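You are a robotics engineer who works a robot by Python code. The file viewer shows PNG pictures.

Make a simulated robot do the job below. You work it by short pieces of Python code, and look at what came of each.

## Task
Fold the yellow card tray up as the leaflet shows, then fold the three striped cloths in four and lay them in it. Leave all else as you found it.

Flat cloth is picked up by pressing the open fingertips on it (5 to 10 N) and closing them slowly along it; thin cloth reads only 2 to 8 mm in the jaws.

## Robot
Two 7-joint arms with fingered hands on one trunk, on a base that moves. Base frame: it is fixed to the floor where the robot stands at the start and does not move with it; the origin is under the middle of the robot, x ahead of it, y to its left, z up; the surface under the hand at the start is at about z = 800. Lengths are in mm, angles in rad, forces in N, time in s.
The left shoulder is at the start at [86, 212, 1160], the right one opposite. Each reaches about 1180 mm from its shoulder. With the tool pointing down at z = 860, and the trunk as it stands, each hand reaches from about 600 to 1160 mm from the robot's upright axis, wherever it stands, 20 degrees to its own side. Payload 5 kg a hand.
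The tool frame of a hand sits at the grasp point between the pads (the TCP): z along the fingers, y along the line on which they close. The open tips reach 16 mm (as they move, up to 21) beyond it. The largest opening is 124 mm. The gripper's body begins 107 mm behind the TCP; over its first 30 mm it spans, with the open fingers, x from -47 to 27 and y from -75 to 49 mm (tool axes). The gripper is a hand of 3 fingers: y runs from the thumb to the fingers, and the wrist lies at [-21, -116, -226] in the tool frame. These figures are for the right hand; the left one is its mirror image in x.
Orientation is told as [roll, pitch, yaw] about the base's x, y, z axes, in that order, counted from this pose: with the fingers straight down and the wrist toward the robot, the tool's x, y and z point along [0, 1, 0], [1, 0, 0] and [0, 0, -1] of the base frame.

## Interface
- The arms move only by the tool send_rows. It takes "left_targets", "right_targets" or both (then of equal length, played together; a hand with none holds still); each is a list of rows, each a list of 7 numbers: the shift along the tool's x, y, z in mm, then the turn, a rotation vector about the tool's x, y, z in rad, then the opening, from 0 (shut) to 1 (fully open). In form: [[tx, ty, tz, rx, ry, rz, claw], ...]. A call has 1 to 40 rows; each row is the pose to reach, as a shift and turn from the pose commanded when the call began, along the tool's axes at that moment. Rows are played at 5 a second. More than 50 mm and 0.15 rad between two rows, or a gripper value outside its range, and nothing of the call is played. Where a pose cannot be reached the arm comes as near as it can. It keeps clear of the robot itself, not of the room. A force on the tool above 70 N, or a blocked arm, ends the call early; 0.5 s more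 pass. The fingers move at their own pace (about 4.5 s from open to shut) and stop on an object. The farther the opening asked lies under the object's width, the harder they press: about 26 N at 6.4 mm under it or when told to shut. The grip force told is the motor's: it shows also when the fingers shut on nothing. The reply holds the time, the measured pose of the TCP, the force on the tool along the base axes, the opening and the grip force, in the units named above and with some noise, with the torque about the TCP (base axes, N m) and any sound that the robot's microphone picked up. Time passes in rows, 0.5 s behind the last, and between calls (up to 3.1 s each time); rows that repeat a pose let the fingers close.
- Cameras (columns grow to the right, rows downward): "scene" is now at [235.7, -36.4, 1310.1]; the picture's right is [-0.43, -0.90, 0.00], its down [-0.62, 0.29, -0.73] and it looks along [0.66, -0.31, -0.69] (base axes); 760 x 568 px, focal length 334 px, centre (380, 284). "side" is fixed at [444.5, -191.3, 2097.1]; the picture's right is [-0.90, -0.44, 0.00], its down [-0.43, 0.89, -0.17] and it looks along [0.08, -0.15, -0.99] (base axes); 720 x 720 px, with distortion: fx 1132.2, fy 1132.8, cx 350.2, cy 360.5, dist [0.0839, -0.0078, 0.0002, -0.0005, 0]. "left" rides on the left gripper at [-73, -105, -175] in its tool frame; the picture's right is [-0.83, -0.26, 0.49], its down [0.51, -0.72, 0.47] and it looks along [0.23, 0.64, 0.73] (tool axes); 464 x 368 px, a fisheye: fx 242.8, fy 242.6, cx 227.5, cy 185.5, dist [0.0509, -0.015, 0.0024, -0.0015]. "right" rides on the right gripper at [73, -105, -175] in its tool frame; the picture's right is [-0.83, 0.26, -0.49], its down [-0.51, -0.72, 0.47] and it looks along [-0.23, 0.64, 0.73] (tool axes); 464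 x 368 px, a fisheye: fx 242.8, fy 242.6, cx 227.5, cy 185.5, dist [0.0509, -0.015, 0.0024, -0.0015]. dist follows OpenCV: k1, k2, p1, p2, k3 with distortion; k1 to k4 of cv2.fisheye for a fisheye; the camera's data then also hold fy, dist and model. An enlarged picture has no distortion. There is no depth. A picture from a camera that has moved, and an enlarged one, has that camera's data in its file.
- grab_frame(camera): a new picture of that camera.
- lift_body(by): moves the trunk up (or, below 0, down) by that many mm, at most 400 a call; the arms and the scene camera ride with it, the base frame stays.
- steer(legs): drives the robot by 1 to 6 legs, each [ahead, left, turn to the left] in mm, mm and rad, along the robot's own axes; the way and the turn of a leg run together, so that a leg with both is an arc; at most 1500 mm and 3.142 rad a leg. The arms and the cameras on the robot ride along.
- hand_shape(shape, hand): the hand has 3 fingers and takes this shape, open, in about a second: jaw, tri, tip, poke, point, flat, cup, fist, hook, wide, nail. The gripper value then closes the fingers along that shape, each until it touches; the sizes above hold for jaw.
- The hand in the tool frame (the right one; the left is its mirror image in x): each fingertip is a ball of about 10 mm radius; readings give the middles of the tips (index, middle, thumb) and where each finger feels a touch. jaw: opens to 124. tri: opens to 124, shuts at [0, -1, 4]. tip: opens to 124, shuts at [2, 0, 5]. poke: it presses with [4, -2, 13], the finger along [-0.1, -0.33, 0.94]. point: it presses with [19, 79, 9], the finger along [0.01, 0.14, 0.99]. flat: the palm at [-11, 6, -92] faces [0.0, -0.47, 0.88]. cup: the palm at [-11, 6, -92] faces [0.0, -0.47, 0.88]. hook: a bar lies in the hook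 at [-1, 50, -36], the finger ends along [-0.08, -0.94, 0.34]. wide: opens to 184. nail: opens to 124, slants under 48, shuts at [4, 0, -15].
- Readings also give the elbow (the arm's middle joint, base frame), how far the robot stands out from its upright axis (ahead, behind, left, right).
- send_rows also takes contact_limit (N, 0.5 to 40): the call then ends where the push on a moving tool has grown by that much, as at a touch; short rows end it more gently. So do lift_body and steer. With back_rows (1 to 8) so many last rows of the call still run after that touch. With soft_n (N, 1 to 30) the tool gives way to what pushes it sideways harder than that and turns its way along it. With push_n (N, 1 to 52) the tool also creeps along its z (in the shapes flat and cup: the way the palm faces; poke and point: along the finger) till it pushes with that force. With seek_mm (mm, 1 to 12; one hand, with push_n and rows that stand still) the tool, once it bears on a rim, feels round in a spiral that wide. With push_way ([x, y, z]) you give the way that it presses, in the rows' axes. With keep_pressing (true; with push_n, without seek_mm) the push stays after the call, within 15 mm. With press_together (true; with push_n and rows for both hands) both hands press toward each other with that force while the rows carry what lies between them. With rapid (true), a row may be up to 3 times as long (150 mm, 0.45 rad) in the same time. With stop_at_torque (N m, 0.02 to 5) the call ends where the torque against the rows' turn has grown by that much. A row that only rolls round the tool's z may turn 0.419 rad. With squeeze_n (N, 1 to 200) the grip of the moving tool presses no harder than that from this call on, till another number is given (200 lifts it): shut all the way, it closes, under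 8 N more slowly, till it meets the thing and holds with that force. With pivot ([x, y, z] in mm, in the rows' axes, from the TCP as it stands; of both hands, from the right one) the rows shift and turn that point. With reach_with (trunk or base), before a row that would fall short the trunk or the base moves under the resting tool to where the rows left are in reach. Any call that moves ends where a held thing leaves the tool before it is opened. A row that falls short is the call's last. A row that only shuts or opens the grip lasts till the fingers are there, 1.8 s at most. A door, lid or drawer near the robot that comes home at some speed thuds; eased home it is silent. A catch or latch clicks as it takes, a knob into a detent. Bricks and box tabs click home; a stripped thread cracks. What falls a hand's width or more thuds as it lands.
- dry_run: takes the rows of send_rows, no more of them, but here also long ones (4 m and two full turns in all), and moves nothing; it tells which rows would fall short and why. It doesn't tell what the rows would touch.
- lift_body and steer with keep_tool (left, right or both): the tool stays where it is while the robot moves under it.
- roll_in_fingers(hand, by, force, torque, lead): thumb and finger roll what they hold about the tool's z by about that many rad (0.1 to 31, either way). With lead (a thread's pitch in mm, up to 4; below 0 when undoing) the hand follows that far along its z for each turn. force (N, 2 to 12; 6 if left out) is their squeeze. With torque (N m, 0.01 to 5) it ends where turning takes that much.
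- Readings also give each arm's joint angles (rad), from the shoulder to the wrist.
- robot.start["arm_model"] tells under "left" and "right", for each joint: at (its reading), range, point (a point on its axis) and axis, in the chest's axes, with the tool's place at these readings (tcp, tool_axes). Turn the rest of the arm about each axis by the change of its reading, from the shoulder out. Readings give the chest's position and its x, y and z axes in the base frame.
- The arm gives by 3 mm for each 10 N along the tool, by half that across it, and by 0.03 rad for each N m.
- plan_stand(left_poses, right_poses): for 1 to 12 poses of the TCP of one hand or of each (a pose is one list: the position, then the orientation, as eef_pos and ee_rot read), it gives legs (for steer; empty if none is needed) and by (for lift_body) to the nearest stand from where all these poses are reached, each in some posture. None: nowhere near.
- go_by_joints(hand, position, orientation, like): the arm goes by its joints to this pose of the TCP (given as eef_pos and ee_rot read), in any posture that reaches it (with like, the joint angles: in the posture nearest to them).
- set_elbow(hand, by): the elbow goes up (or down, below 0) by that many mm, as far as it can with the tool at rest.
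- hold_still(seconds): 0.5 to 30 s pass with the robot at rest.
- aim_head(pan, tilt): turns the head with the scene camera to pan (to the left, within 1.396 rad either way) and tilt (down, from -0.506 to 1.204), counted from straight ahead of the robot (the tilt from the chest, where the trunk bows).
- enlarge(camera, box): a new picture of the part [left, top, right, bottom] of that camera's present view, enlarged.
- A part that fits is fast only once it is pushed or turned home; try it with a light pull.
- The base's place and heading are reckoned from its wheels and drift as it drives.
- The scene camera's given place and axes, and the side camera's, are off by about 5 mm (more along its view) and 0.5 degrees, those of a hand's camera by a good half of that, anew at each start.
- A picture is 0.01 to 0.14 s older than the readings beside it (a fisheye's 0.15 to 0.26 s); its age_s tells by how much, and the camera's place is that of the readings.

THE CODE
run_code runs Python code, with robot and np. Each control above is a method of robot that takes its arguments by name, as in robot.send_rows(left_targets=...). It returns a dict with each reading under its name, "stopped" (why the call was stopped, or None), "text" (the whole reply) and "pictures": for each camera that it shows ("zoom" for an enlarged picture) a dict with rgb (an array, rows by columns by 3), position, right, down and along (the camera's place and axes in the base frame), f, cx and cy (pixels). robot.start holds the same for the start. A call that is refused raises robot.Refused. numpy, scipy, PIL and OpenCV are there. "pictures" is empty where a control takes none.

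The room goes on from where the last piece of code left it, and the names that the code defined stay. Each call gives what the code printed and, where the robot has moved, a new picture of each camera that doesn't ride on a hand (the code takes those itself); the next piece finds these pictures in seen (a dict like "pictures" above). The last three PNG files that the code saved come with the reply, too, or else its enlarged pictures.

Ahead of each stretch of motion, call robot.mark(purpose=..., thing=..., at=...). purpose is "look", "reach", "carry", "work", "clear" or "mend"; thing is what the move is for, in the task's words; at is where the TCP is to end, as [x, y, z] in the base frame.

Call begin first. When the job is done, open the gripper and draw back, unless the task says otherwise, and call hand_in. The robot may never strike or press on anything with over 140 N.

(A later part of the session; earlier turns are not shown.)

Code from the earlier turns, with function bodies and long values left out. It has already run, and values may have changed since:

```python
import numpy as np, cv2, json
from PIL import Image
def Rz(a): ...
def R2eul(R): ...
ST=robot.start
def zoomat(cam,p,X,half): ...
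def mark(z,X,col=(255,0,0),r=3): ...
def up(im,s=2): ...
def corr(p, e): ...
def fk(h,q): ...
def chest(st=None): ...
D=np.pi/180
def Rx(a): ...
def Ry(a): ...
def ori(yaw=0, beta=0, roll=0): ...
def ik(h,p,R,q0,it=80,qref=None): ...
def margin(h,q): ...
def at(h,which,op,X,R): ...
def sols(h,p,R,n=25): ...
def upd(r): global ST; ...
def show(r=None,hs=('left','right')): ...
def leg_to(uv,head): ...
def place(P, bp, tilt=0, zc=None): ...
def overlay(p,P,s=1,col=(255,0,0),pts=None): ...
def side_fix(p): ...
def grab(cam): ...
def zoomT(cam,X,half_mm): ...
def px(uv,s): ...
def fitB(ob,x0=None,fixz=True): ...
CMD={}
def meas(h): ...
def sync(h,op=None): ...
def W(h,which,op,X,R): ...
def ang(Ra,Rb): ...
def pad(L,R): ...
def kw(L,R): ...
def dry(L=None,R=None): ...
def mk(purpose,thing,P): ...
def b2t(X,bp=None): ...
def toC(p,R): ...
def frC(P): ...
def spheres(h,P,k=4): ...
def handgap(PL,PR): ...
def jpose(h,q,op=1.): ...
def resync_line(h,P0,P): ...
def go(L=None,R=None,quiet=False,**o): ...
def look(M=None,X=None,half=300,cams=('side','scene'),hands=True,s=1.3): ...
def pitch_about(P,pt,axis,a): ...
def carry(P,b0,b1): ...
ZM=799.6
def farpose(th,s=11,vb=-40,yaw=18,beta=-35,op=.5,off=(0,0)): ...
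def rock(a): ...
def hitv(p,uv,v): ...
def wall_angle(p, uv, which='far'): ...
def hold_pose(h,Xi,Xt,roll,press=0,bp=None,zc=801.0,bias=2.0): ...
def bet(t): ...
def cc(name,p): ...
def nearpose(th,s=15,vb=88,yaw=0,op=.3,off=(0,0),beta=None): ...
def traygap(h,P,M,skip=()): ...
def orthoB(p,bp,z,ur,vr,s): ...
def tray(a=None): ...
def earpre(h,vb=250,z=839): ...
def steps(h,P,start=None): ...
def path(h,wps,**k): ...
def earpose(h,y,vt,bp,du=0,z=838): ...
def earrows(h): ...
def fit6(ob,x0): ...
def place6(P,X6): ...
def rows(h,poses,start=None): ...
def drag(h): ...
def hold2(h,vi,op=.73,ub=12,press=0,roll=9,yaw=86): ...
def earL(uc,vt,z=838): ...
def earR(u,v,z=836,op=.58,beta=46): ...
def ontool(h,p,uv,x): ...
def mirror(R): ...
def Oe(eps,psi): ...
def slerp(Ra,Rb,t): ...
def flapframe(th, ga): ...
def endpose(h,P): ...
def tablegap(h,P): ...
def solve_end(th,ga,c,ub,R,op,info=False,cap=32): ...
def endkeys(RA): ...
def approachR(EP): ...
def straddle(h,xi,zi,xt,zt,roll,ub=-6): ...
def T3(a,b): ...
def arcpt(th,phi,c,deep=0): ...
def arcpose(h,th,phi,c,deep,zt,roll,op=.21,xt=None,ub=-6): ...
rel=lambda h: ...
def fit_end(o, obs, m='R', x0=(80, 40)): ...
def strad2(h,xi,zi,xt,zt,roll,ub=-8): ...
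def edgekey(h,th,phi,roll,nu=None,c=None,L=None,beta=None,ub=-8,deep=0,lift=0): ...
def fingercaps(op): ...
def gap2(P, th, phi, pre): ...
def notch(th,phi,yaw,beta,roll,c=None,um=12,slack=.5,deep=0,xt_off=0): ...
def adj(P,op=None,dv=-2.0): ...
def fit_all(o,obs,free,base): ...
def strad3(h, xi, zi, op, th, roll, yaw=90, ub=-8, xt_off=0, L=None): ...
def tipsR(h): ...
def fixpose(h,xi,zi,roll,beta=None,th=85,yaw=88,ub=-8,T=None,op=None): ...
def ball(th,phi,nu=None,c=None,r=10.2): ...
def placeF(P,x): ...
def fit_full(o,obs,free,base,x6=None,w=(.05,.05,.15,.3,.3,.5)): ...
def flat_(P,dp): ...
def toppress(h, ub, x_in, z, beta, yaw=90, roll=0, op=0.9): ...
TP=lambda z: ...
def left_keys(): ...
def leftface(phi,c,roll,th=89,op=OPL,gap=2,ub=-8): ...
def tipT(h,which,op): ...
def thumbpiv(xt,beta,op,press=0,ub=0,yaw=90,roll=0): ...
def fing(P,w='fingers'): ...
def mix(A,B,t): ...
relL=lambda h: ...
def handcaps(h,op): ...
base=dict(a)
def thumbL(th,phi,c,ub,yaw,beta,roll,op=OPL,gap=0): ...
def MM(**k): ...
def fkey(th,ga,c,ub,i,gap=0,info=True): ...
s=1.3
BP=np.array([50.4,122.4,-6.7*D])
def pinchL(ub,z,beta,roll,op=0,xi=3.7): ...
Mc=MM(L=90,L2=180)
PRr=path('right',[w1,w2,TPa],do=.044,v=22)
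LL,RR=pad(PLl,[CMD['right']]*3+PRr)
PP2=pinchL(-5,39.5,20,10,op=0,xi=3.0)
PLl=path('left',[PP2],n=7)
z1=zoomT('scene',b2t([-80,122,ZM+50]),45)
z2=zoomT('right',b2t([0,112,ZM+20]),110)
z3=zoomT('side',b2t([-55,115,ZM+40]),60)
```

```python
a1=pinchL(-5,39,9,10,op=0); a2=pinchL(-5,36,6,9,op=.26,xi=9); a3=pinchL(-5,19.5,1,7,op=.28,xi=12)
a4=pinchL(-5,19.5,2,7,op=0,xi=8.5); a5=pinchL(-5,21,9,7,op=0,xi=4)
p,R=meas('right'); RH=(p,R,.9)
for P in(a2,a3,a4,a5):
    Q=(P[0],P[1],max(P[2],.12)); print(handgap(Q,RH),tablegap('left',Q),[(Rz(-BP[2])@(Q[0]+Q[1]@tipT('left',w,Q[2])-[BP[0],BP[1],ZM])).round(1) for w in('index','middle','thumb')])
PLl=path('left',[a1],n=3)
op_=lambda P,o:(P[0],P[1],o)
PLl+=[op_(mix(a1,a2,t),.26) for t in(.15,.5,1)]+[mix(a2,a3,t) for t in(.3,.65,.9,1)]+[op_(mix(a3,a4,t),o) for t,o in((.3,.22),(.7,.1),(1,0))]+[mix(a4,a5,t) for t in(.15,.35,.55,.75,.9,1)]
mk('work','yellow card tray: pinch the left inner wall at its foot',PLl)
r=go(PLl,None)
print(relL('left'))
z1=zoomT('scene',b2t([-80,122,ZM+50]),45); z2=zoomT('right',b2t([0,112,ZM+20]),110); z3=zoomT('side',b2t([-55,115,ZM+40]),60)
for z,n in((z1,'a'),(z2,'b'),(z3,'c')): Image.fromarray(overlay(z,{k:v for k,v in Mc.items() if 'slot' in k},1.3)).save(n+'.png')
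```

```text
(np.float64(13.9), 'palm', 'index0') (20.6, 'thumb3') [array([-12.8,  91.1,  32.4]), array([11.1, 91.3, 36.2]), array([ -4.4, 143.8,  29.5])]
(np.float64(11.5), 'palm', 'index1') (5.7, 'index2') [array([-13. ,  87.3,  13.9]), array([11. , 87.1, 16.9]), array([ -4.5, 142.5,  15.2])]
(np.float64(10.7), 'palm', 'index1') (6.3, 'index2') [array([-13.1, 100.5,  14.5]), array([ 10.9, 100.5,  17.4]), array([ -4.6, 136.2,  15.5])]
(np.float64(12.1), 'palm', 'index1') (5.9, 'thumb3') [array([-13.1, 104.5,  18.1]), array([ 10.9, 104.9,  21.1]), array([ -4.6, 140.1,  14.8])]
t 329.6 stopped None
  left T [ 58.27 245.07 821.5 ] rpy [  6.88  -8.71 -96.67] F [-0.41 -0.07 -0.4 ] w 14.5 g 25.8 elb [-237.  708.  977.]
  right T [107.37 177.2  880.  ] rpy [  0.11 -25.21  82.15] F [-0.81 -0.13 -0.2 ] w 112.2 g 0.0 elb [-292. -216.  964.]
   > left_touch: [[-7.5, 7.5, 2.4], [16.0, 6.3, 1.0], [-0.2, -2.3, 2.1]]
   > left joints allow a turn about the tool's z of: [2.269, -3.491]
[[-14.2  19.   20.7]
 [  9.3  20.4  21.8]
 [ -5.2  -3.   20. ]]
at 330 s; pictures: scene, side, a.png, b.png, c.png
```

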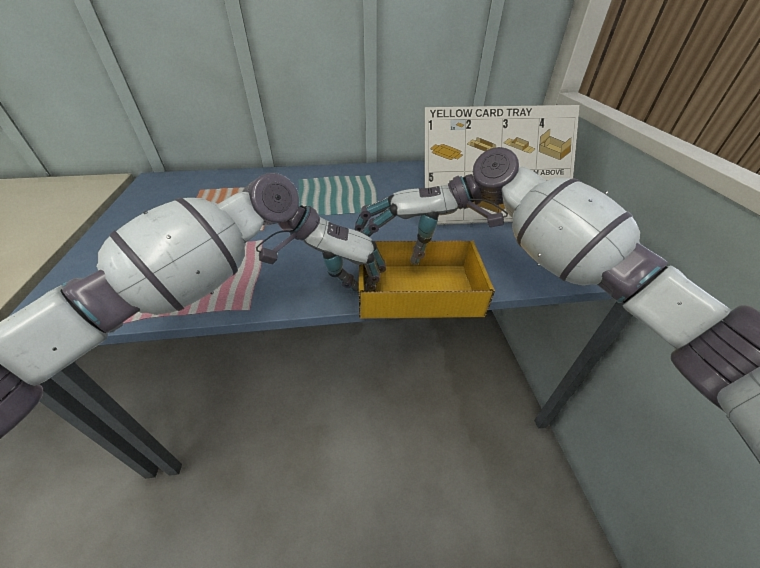

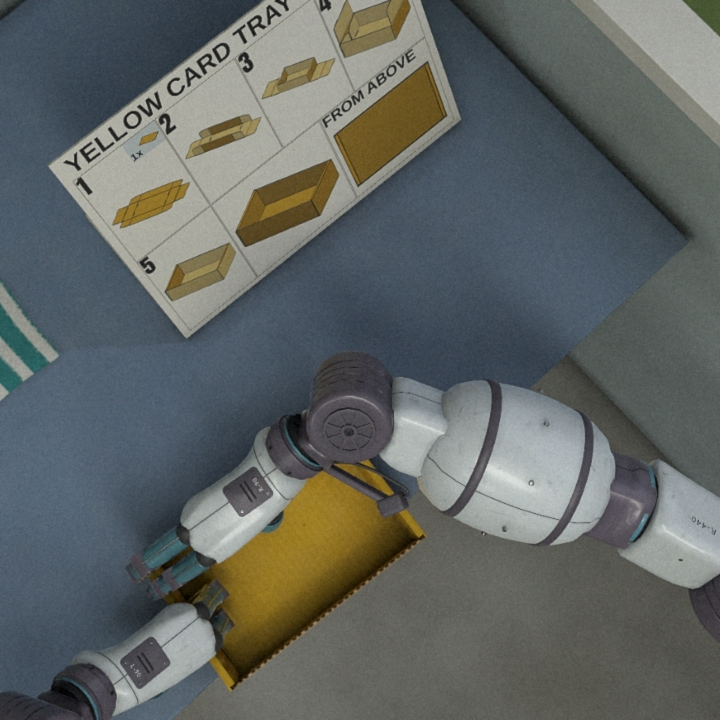

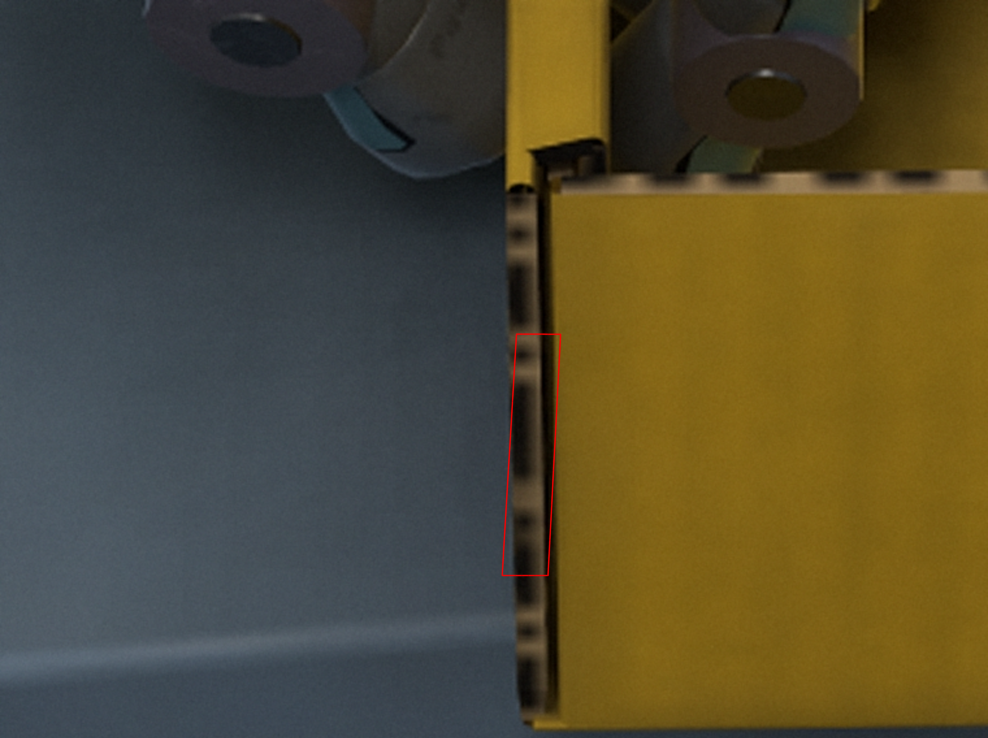

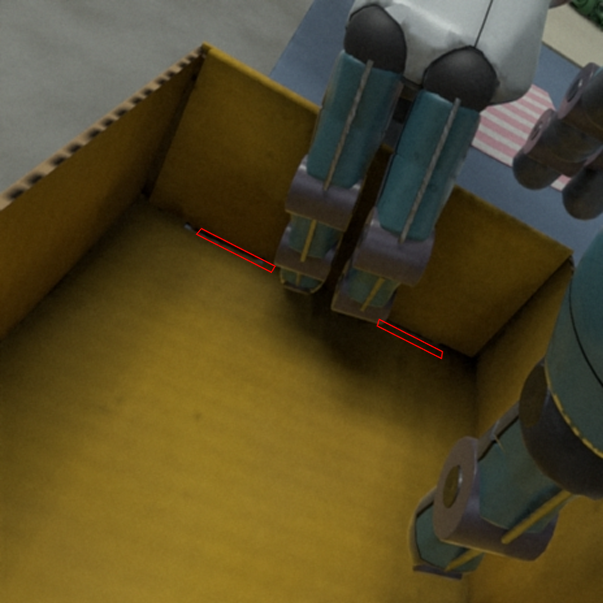

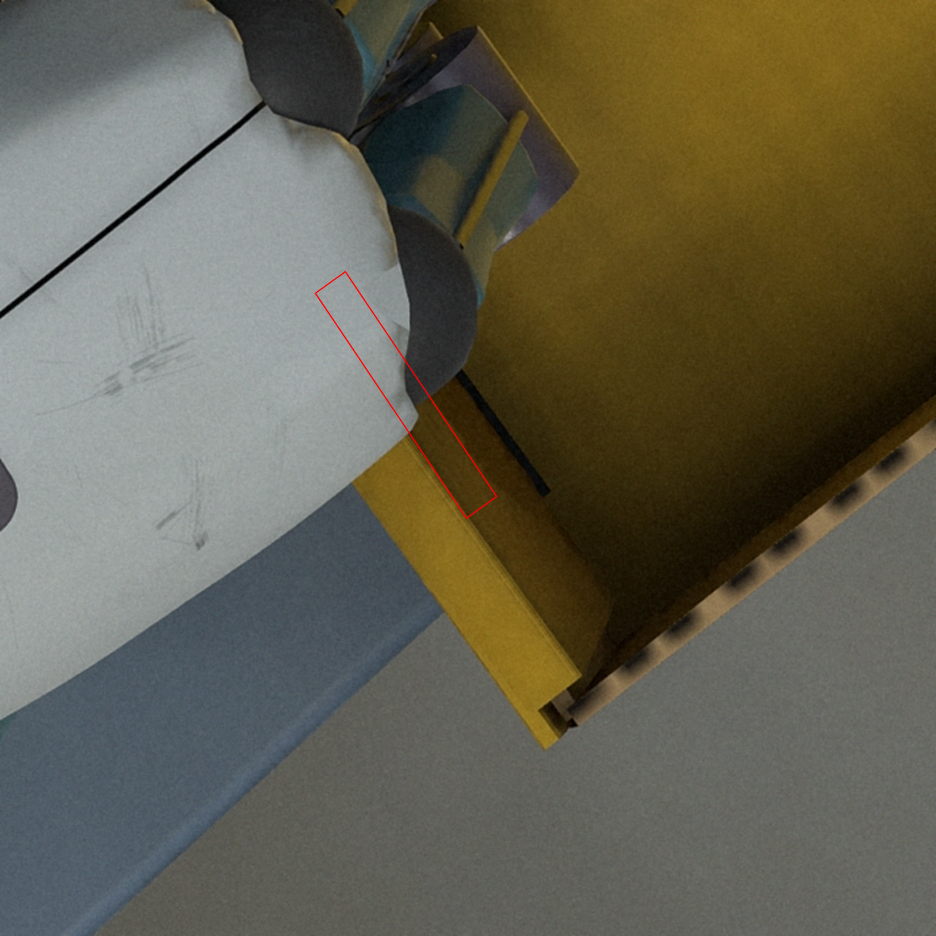

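```python
o=look(None,X=[50,130,840],half=190)
```

```text
at 330 s; pictures: a.png, b.png, c.png
```

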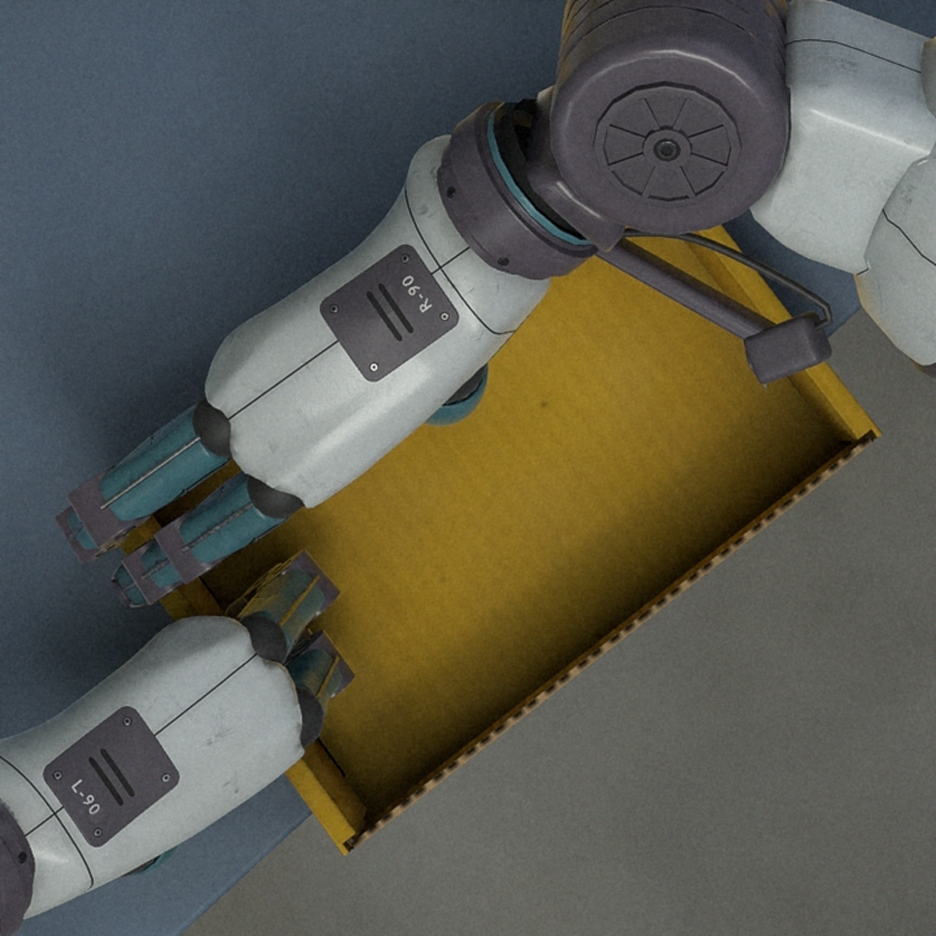

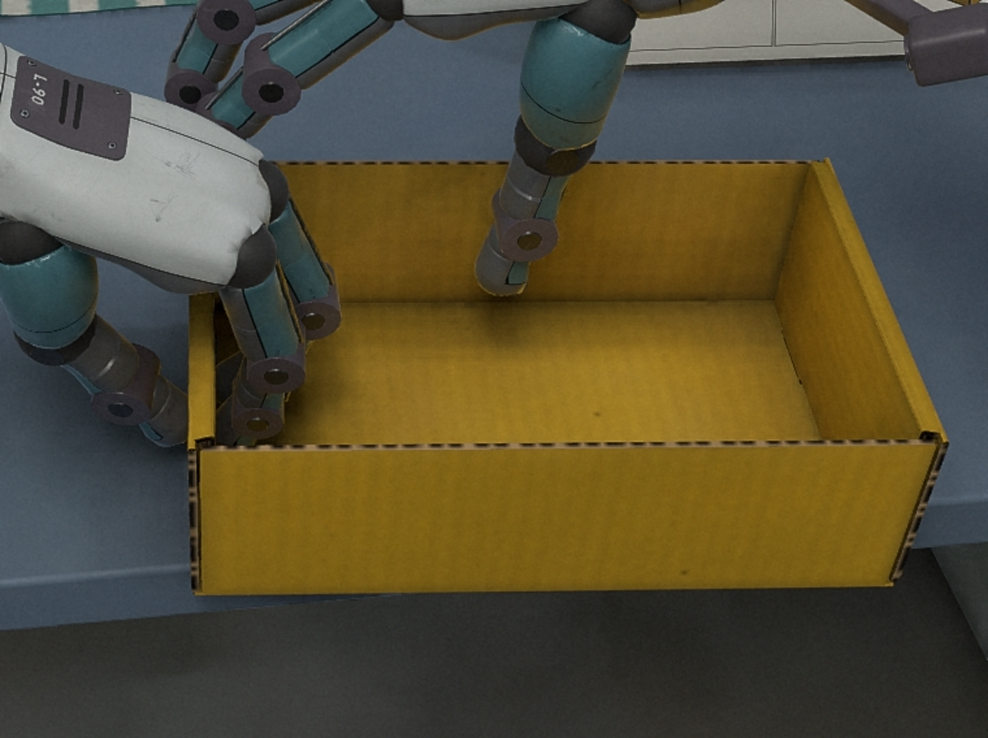

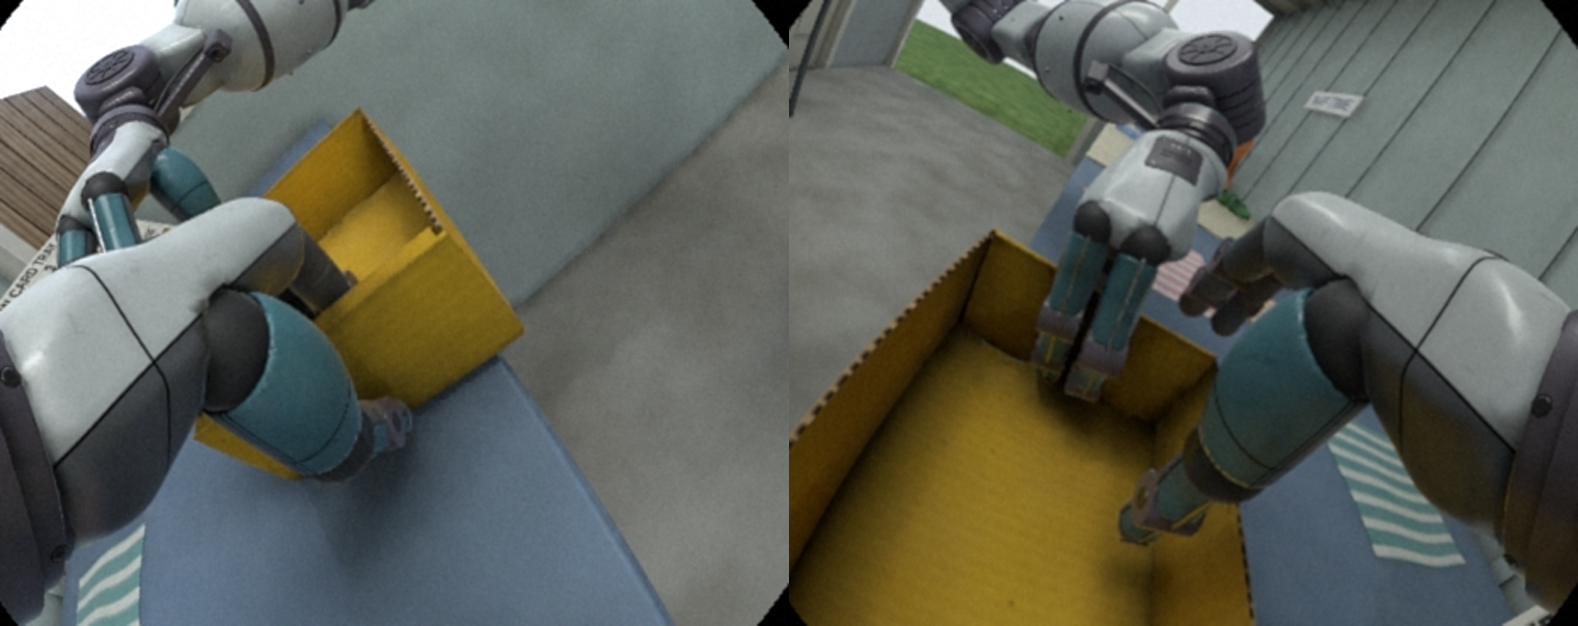

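```python
obs=[('side','near',1,(354,845),s),('side','near',2,(873,439),s),
('scene','near',1,(202,448),s),('scene','near',0,(202,593),s),('scene','near',2,(935,443),s),('scene','near',3,(888,587),s),('scene','far',2,(822,162),s)]
base.update(L=90,L2=180,farL=90,nearL=90,far=89.5,near=89.5)
x=fit_full(o,obs,[],base,w=(.02,.02,.05,.1,.2,.2))
BP=np.array([x[0],x[1],x[3]*D]); Mx=placeF(tray(base),x)
print(relL('right'),relL('left'))
o=look(Mx,X=[90,230,870],half=110)
```

```text
{'u': 50.4, 'v': 116.5, 'z': 3.6, 'yaw': -4.8, 'pitch': 0.0, 'roll': 1.1} [-0.4  0.1  0.6 -0.2 -0.6  0.3  0.4 -0.1  0.7  0.  -0.8 -0.8  0.1  0.5 -0.  -0.1  0.2  0.2  0.   0.2]
[[ 46.2   0.6 102.9]
 [ 70.9   3.1 103.6]
 [ 48.7 121.8  48.7]] [[-10.9  12.7  20.7]
 [ 12.5  15.   21.8]
 [ -1.2  -8.9  20. ]]
at 330 s; pictures: a.png, b.png, c.png
```

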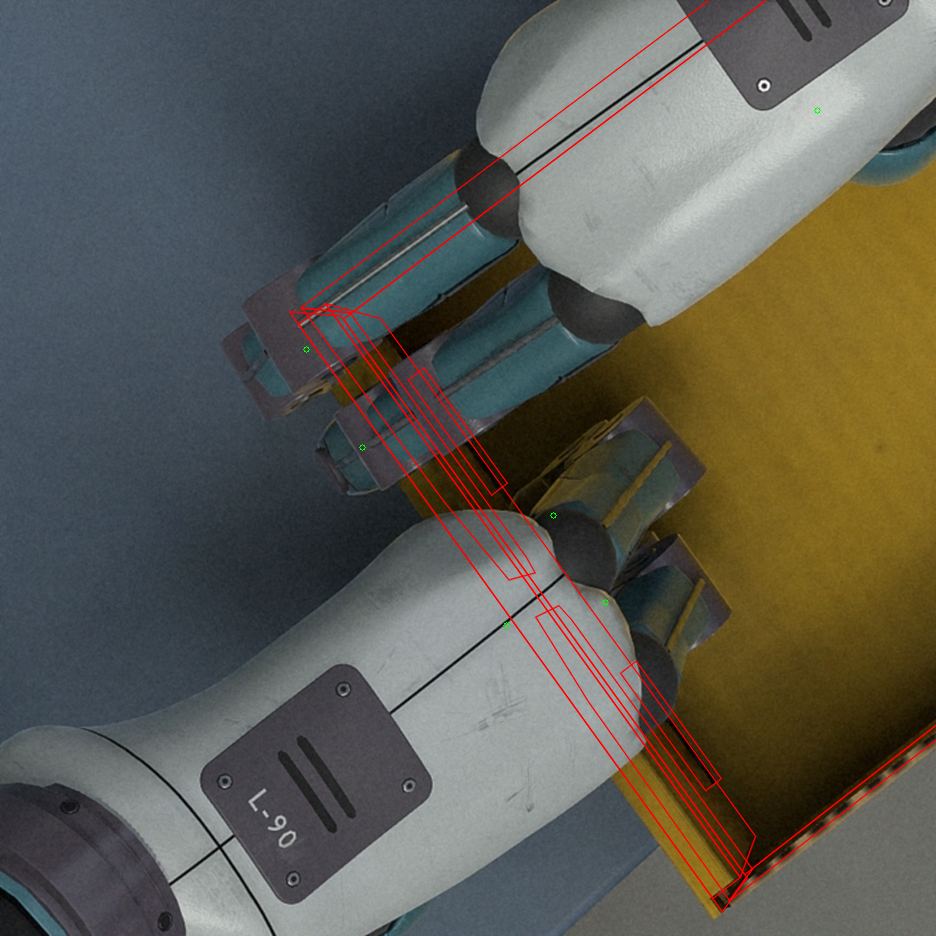

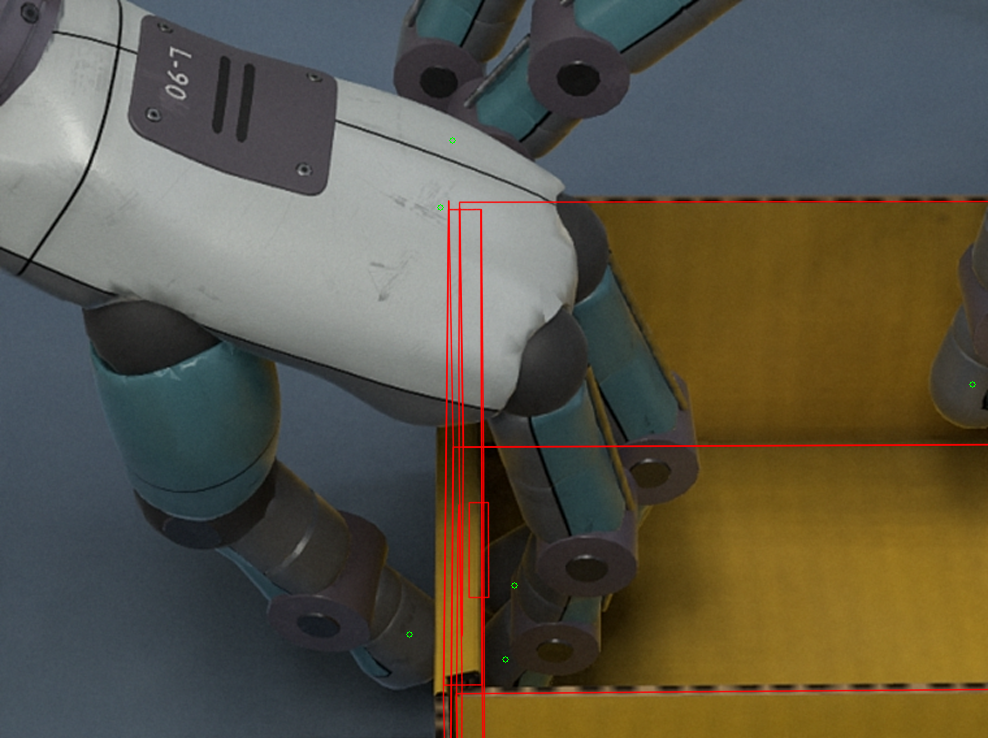

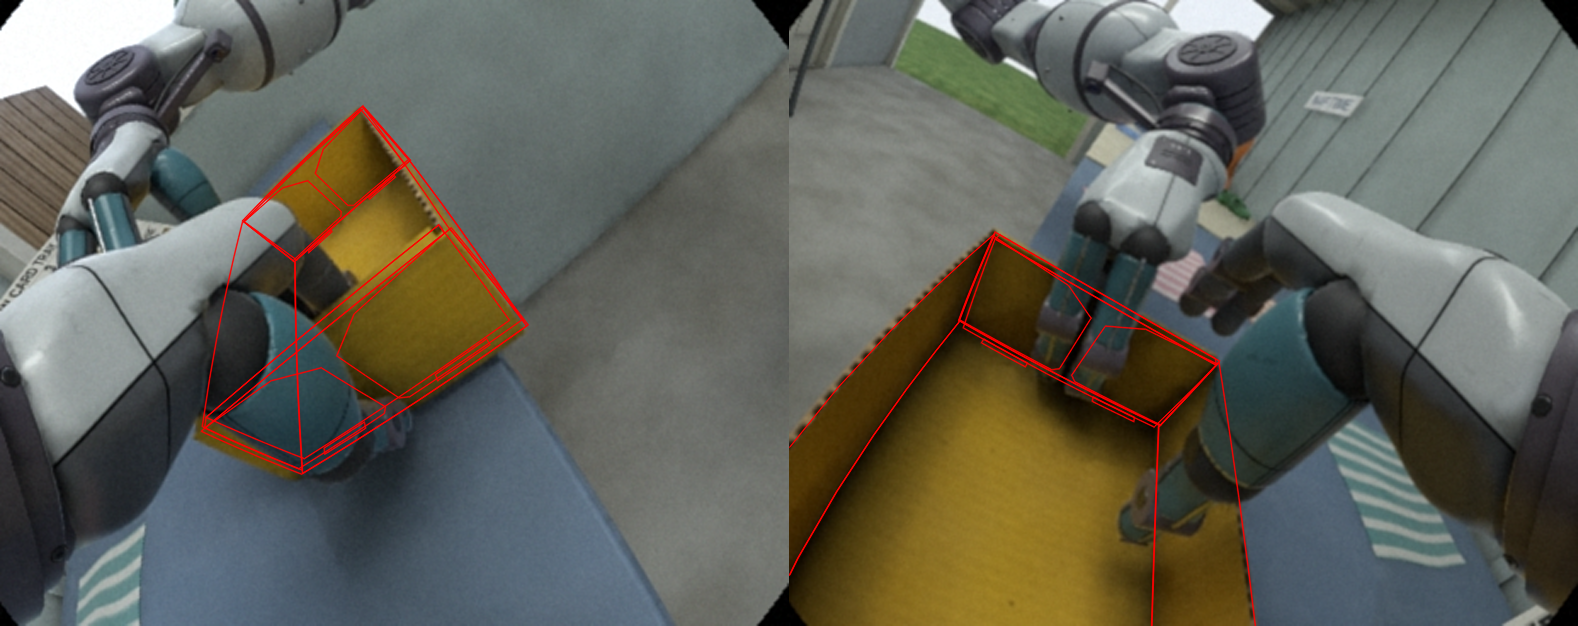

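```python
p,R,op=CMD['left']; Ld=(p+[0,0,-4.5],R,0)
T1=toppress('right',46,7.5,89,17,yaw=89.5); T2=toppress('right',46,8.5,62,17,yaw=89.5)
p_,R_=meas('left')
print([handgap((p_-[0,0,4.5],R_,.1),P) for P in(T1,mix(T1,T2,.6))],traygap('right',mix(T1,T2,.7),MM(),skip=('L','Lin','Ltop','farL','far')))
PRr=path('right',[T1],n=4)+[mix(T1,T2,t) for t in(.15,.3,.45,.6,.75,.9,1)]
PLl=path('left',[Ld],n=4)
LL,RR=pad(PLl,PRr)
mk('work','yellow card tray: press the left top strip down, tabs into slots',PRr)
r=go(LL,RR,squeeze_n=7)
print(relL('right'),relL('left'))
z1=zoomT('scene',b2t([-80,122,ZM+50]),45); z2=zoomT('right',b2t([0,112,ZM+20]),110); z3=zoomT('side',b2t([20,115,ZM+60]),110)
for z,n in((z1,'a'),(z2,'b'),(z3,'c')): Image.fromarray(overlay(z,{},1.3)).save(n+'.png')
```

```text
[(np.float64(15.7), 'palm', 'index1'), (np.float64(18.0), 'palm', 'index0')] (21.5, 'thumb3', 'floor')
t 332.2 stopped None
  left T [ 57.29 245.3  818.1 ] rpy [  6.99  -8.82 -96.67] F [ 1.31  1.   -0.3 ] w 11.9 g 7.1 elb [-239.  707.  974.]
  right T [109.32 168.57 860.3 ] rpy [ -0.69 -20.4   84.72] F [-1.52 -0.76 22.1 ] w 117.2 g 0.1 elb [-283. -208.  968.]
   > left_touch: [[-9.5, 5.7, 2.8], [14.9, 4.7, 4.0], [0.5, -4.3, 3.2]]
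   > right_touch: [[13.7, 74.0, 12.6], [-12.1, 75.2, 14.7], -]
   > left joints allow a turn about the tool's z of: [2.269, -3.491]
   > right joints allow a turn about the tool's z of: [3.665, -2.094]
   > heard: click, click
[[ 46.2   7.1  79.7]
 [ 70.7   2.6  83.4]
 [ 54.  132.8  34.1]] [[-11.4  13.3  15.5]
 [ 12.4  12.8  18.7]
 [ -2.5 -13.6  14.4]]
at 332 s; pictures: scene, side, a.png, b.png, c.png
```

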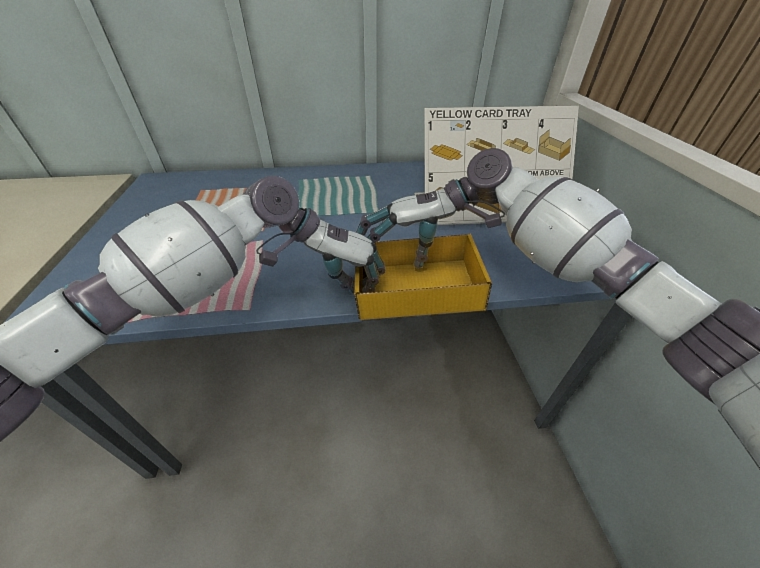

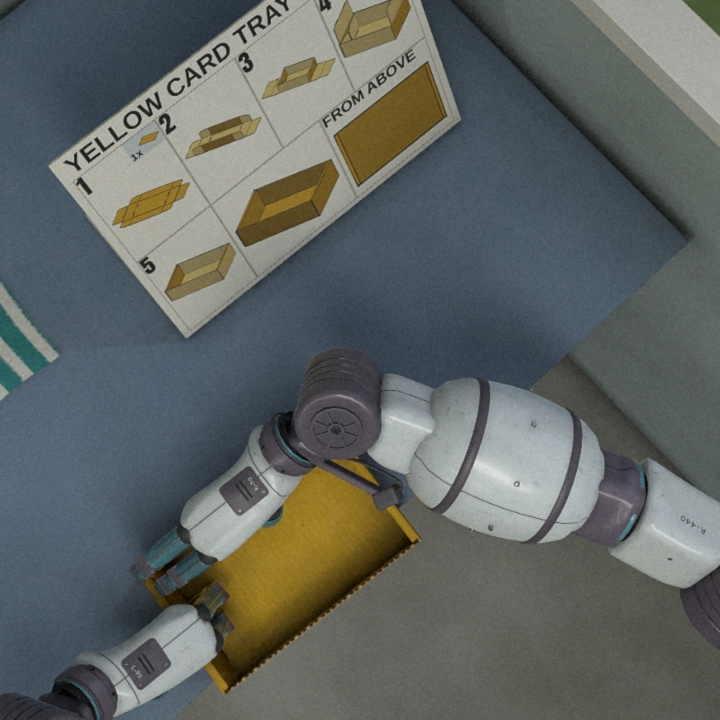

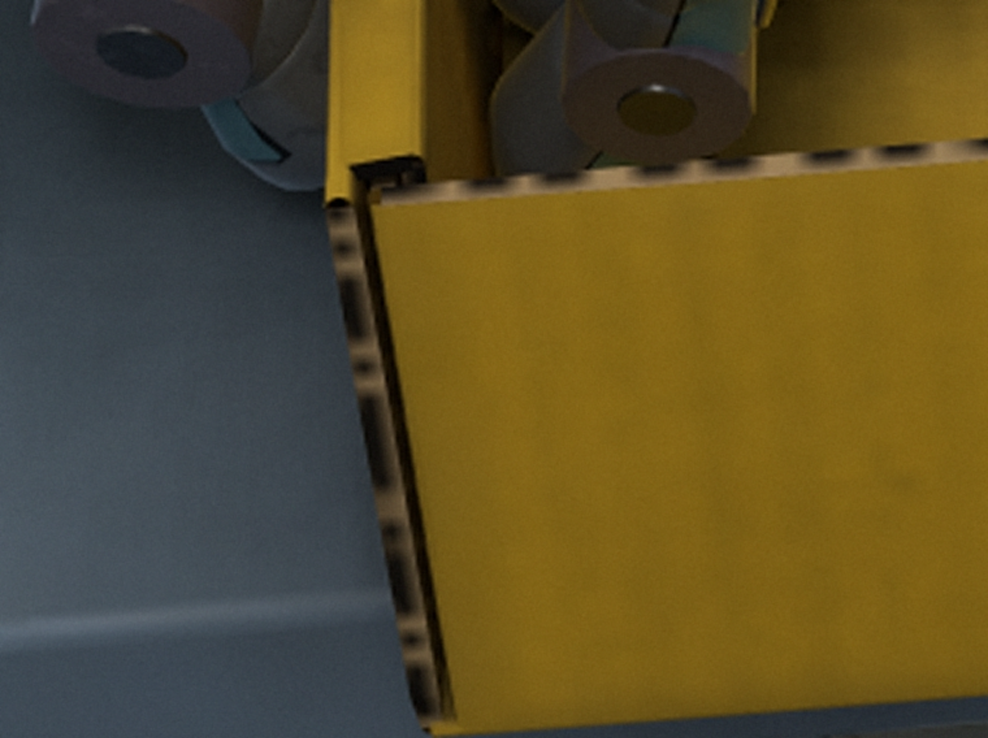

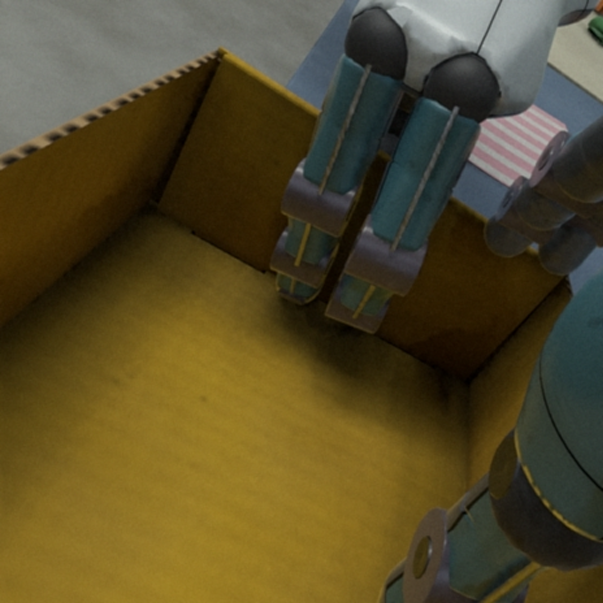

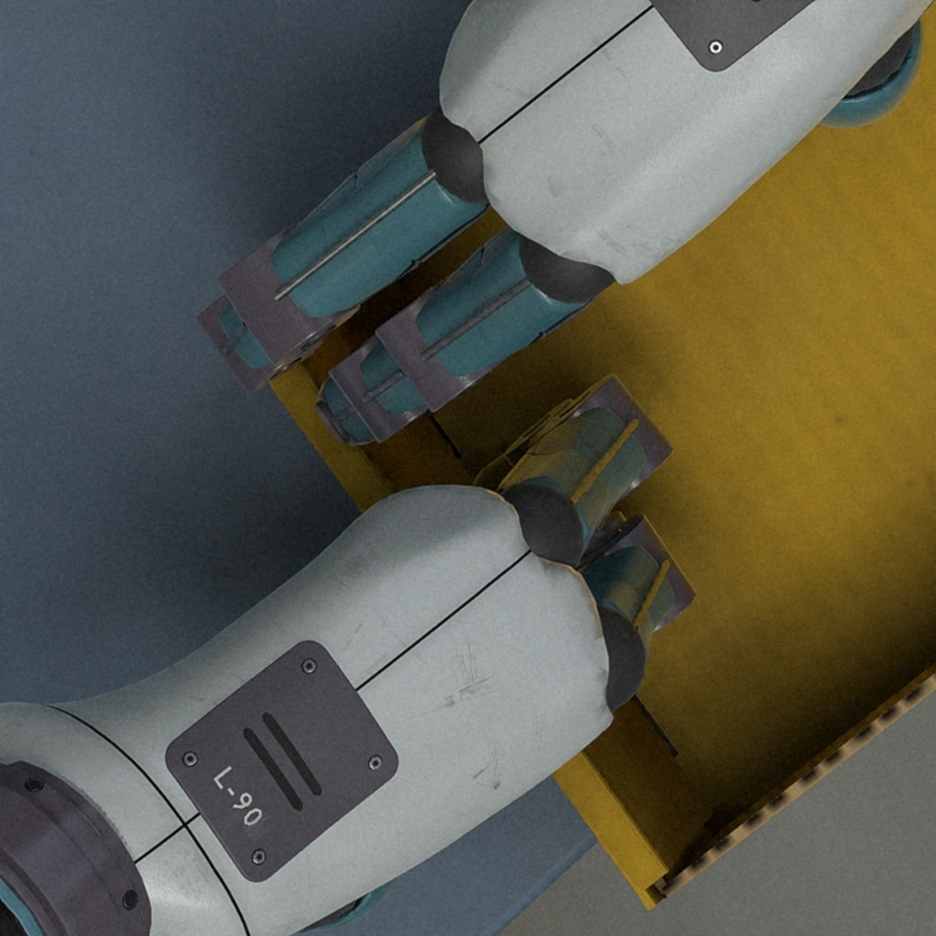

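```python
p,R,op=CMD['right']
RWAIT=(np.array([110,190,985.]),ori(50,5,0),.45)
PRr=path('right',[(p+[0,0,45],R,op),(p+[-5,0,105],slerp(R,RWAIT[1],.15),.8),RWAIT],do=.044,v=26)
pl,Rl,_=CMD['left']
Rn=Rz(4.8*D)@Rl
LT_=(np.array([122,372,pl[2]+7]),Rn,0)
PLl=[CMD['left']]*4+path('left',[(pl+[8,12,8],Rl,0),LT_],v=18)
LL,RR=pad(PLl,PRr)
print(len(LL),[handgap(a,b)[0] for a,b in zip(LL,RR)])
r=robot.dry_run(**kw(LL,RR)); print(r['text'][:200])
print(ST['stands out'],ST['trunk travel left (down, up)'],ST['robot x, y, heading'])
```

```text
14 [np.float64(17.2), np.float64(14.3), np.float64(10.2), np.float64(16.4), np.float64(24.4), np.float64(28.4), np.float64(38.2), np.float64(47.5), np.float64(58.4), np.float64(70.5), np.float64(83.6), np.float64(97.6), np.float64(109.0), np.float64(115.1)]
every row is in reach
left fingertips at the last pose, as now bent (base frame): [[654.0, 15.0, 821.0], [676.0, 6.0, 824.0], [673.0, 36.0, 819.0]]
right fingertips at the last pose, as now bent (base
[880.0, 280.0, 520.0, 590.0] [-353.0, 210.0] [-131.6, 270.0, -0.402]
at 332 s; pictures: scene, side
```

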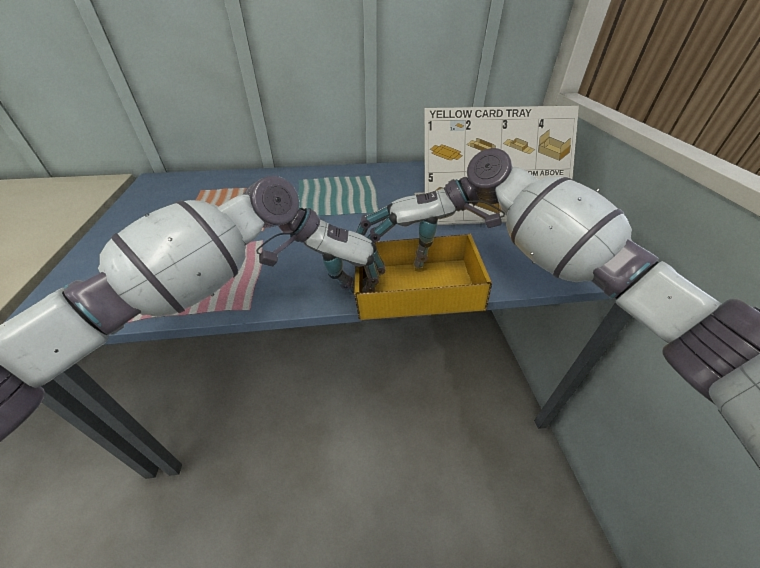

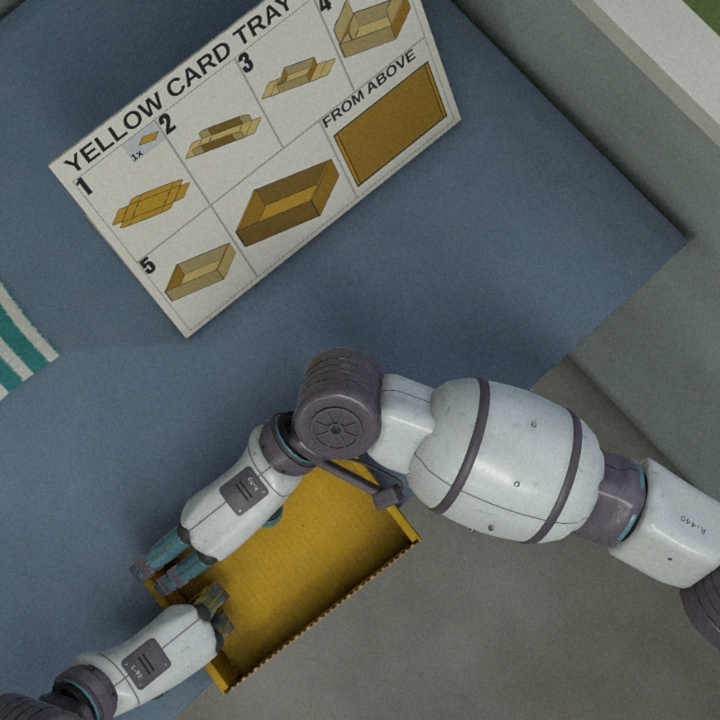

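```python
PRr=path('right',[(p+[2,0,40],R,op),(p+[10,-8,105],slerp(R,RWAIT[1],.1),.8),RWAIT],do=.044,v=26)
PLl=[CMD['left']]*5+path('left',[(pl+[8,12,8],Rl,0),LT_],v=18)
LL,RR=pad(PLl,PRr)
print(len(LL),min(handgap(a,b)[0] for a,b in zip(LL,RR)))
mk('carry','yellow card tray',PLl)
r=go(LL,RR,squeeze_n=200)
o=look(None,X=[122,250,840],half=230)
```

```text
15 14.3
t 335.8 stopped None
  left T [120.31 372.7  824.5 ] rpy [  6.99  -8.82 -92.15] F [-0.41 -0.07 -1.1 ] w 9.6 g 25.8 elb [-258.  751.  992.]
  right T [110.1  189.13 984.9 ] rpy [-0.11 -5.21 50.06] F [-0.63 -0.05 -0.2 ] w 54.8 g 0.0 elb [-260. -230. 1075.]
   > left_touch: [[-9.6, 6.5, 2.6], [15.2, 6.3, 1.7], [1.0, -4.1, 4.3]]
   > left joints allow a turn about the tool's z of: [2.094, -3.665]
   > right joints allow a turn about the tool's z of: [2.967, -2.793]
at 336 s; pictures: scene, side, a.png, b.png, c.png
```

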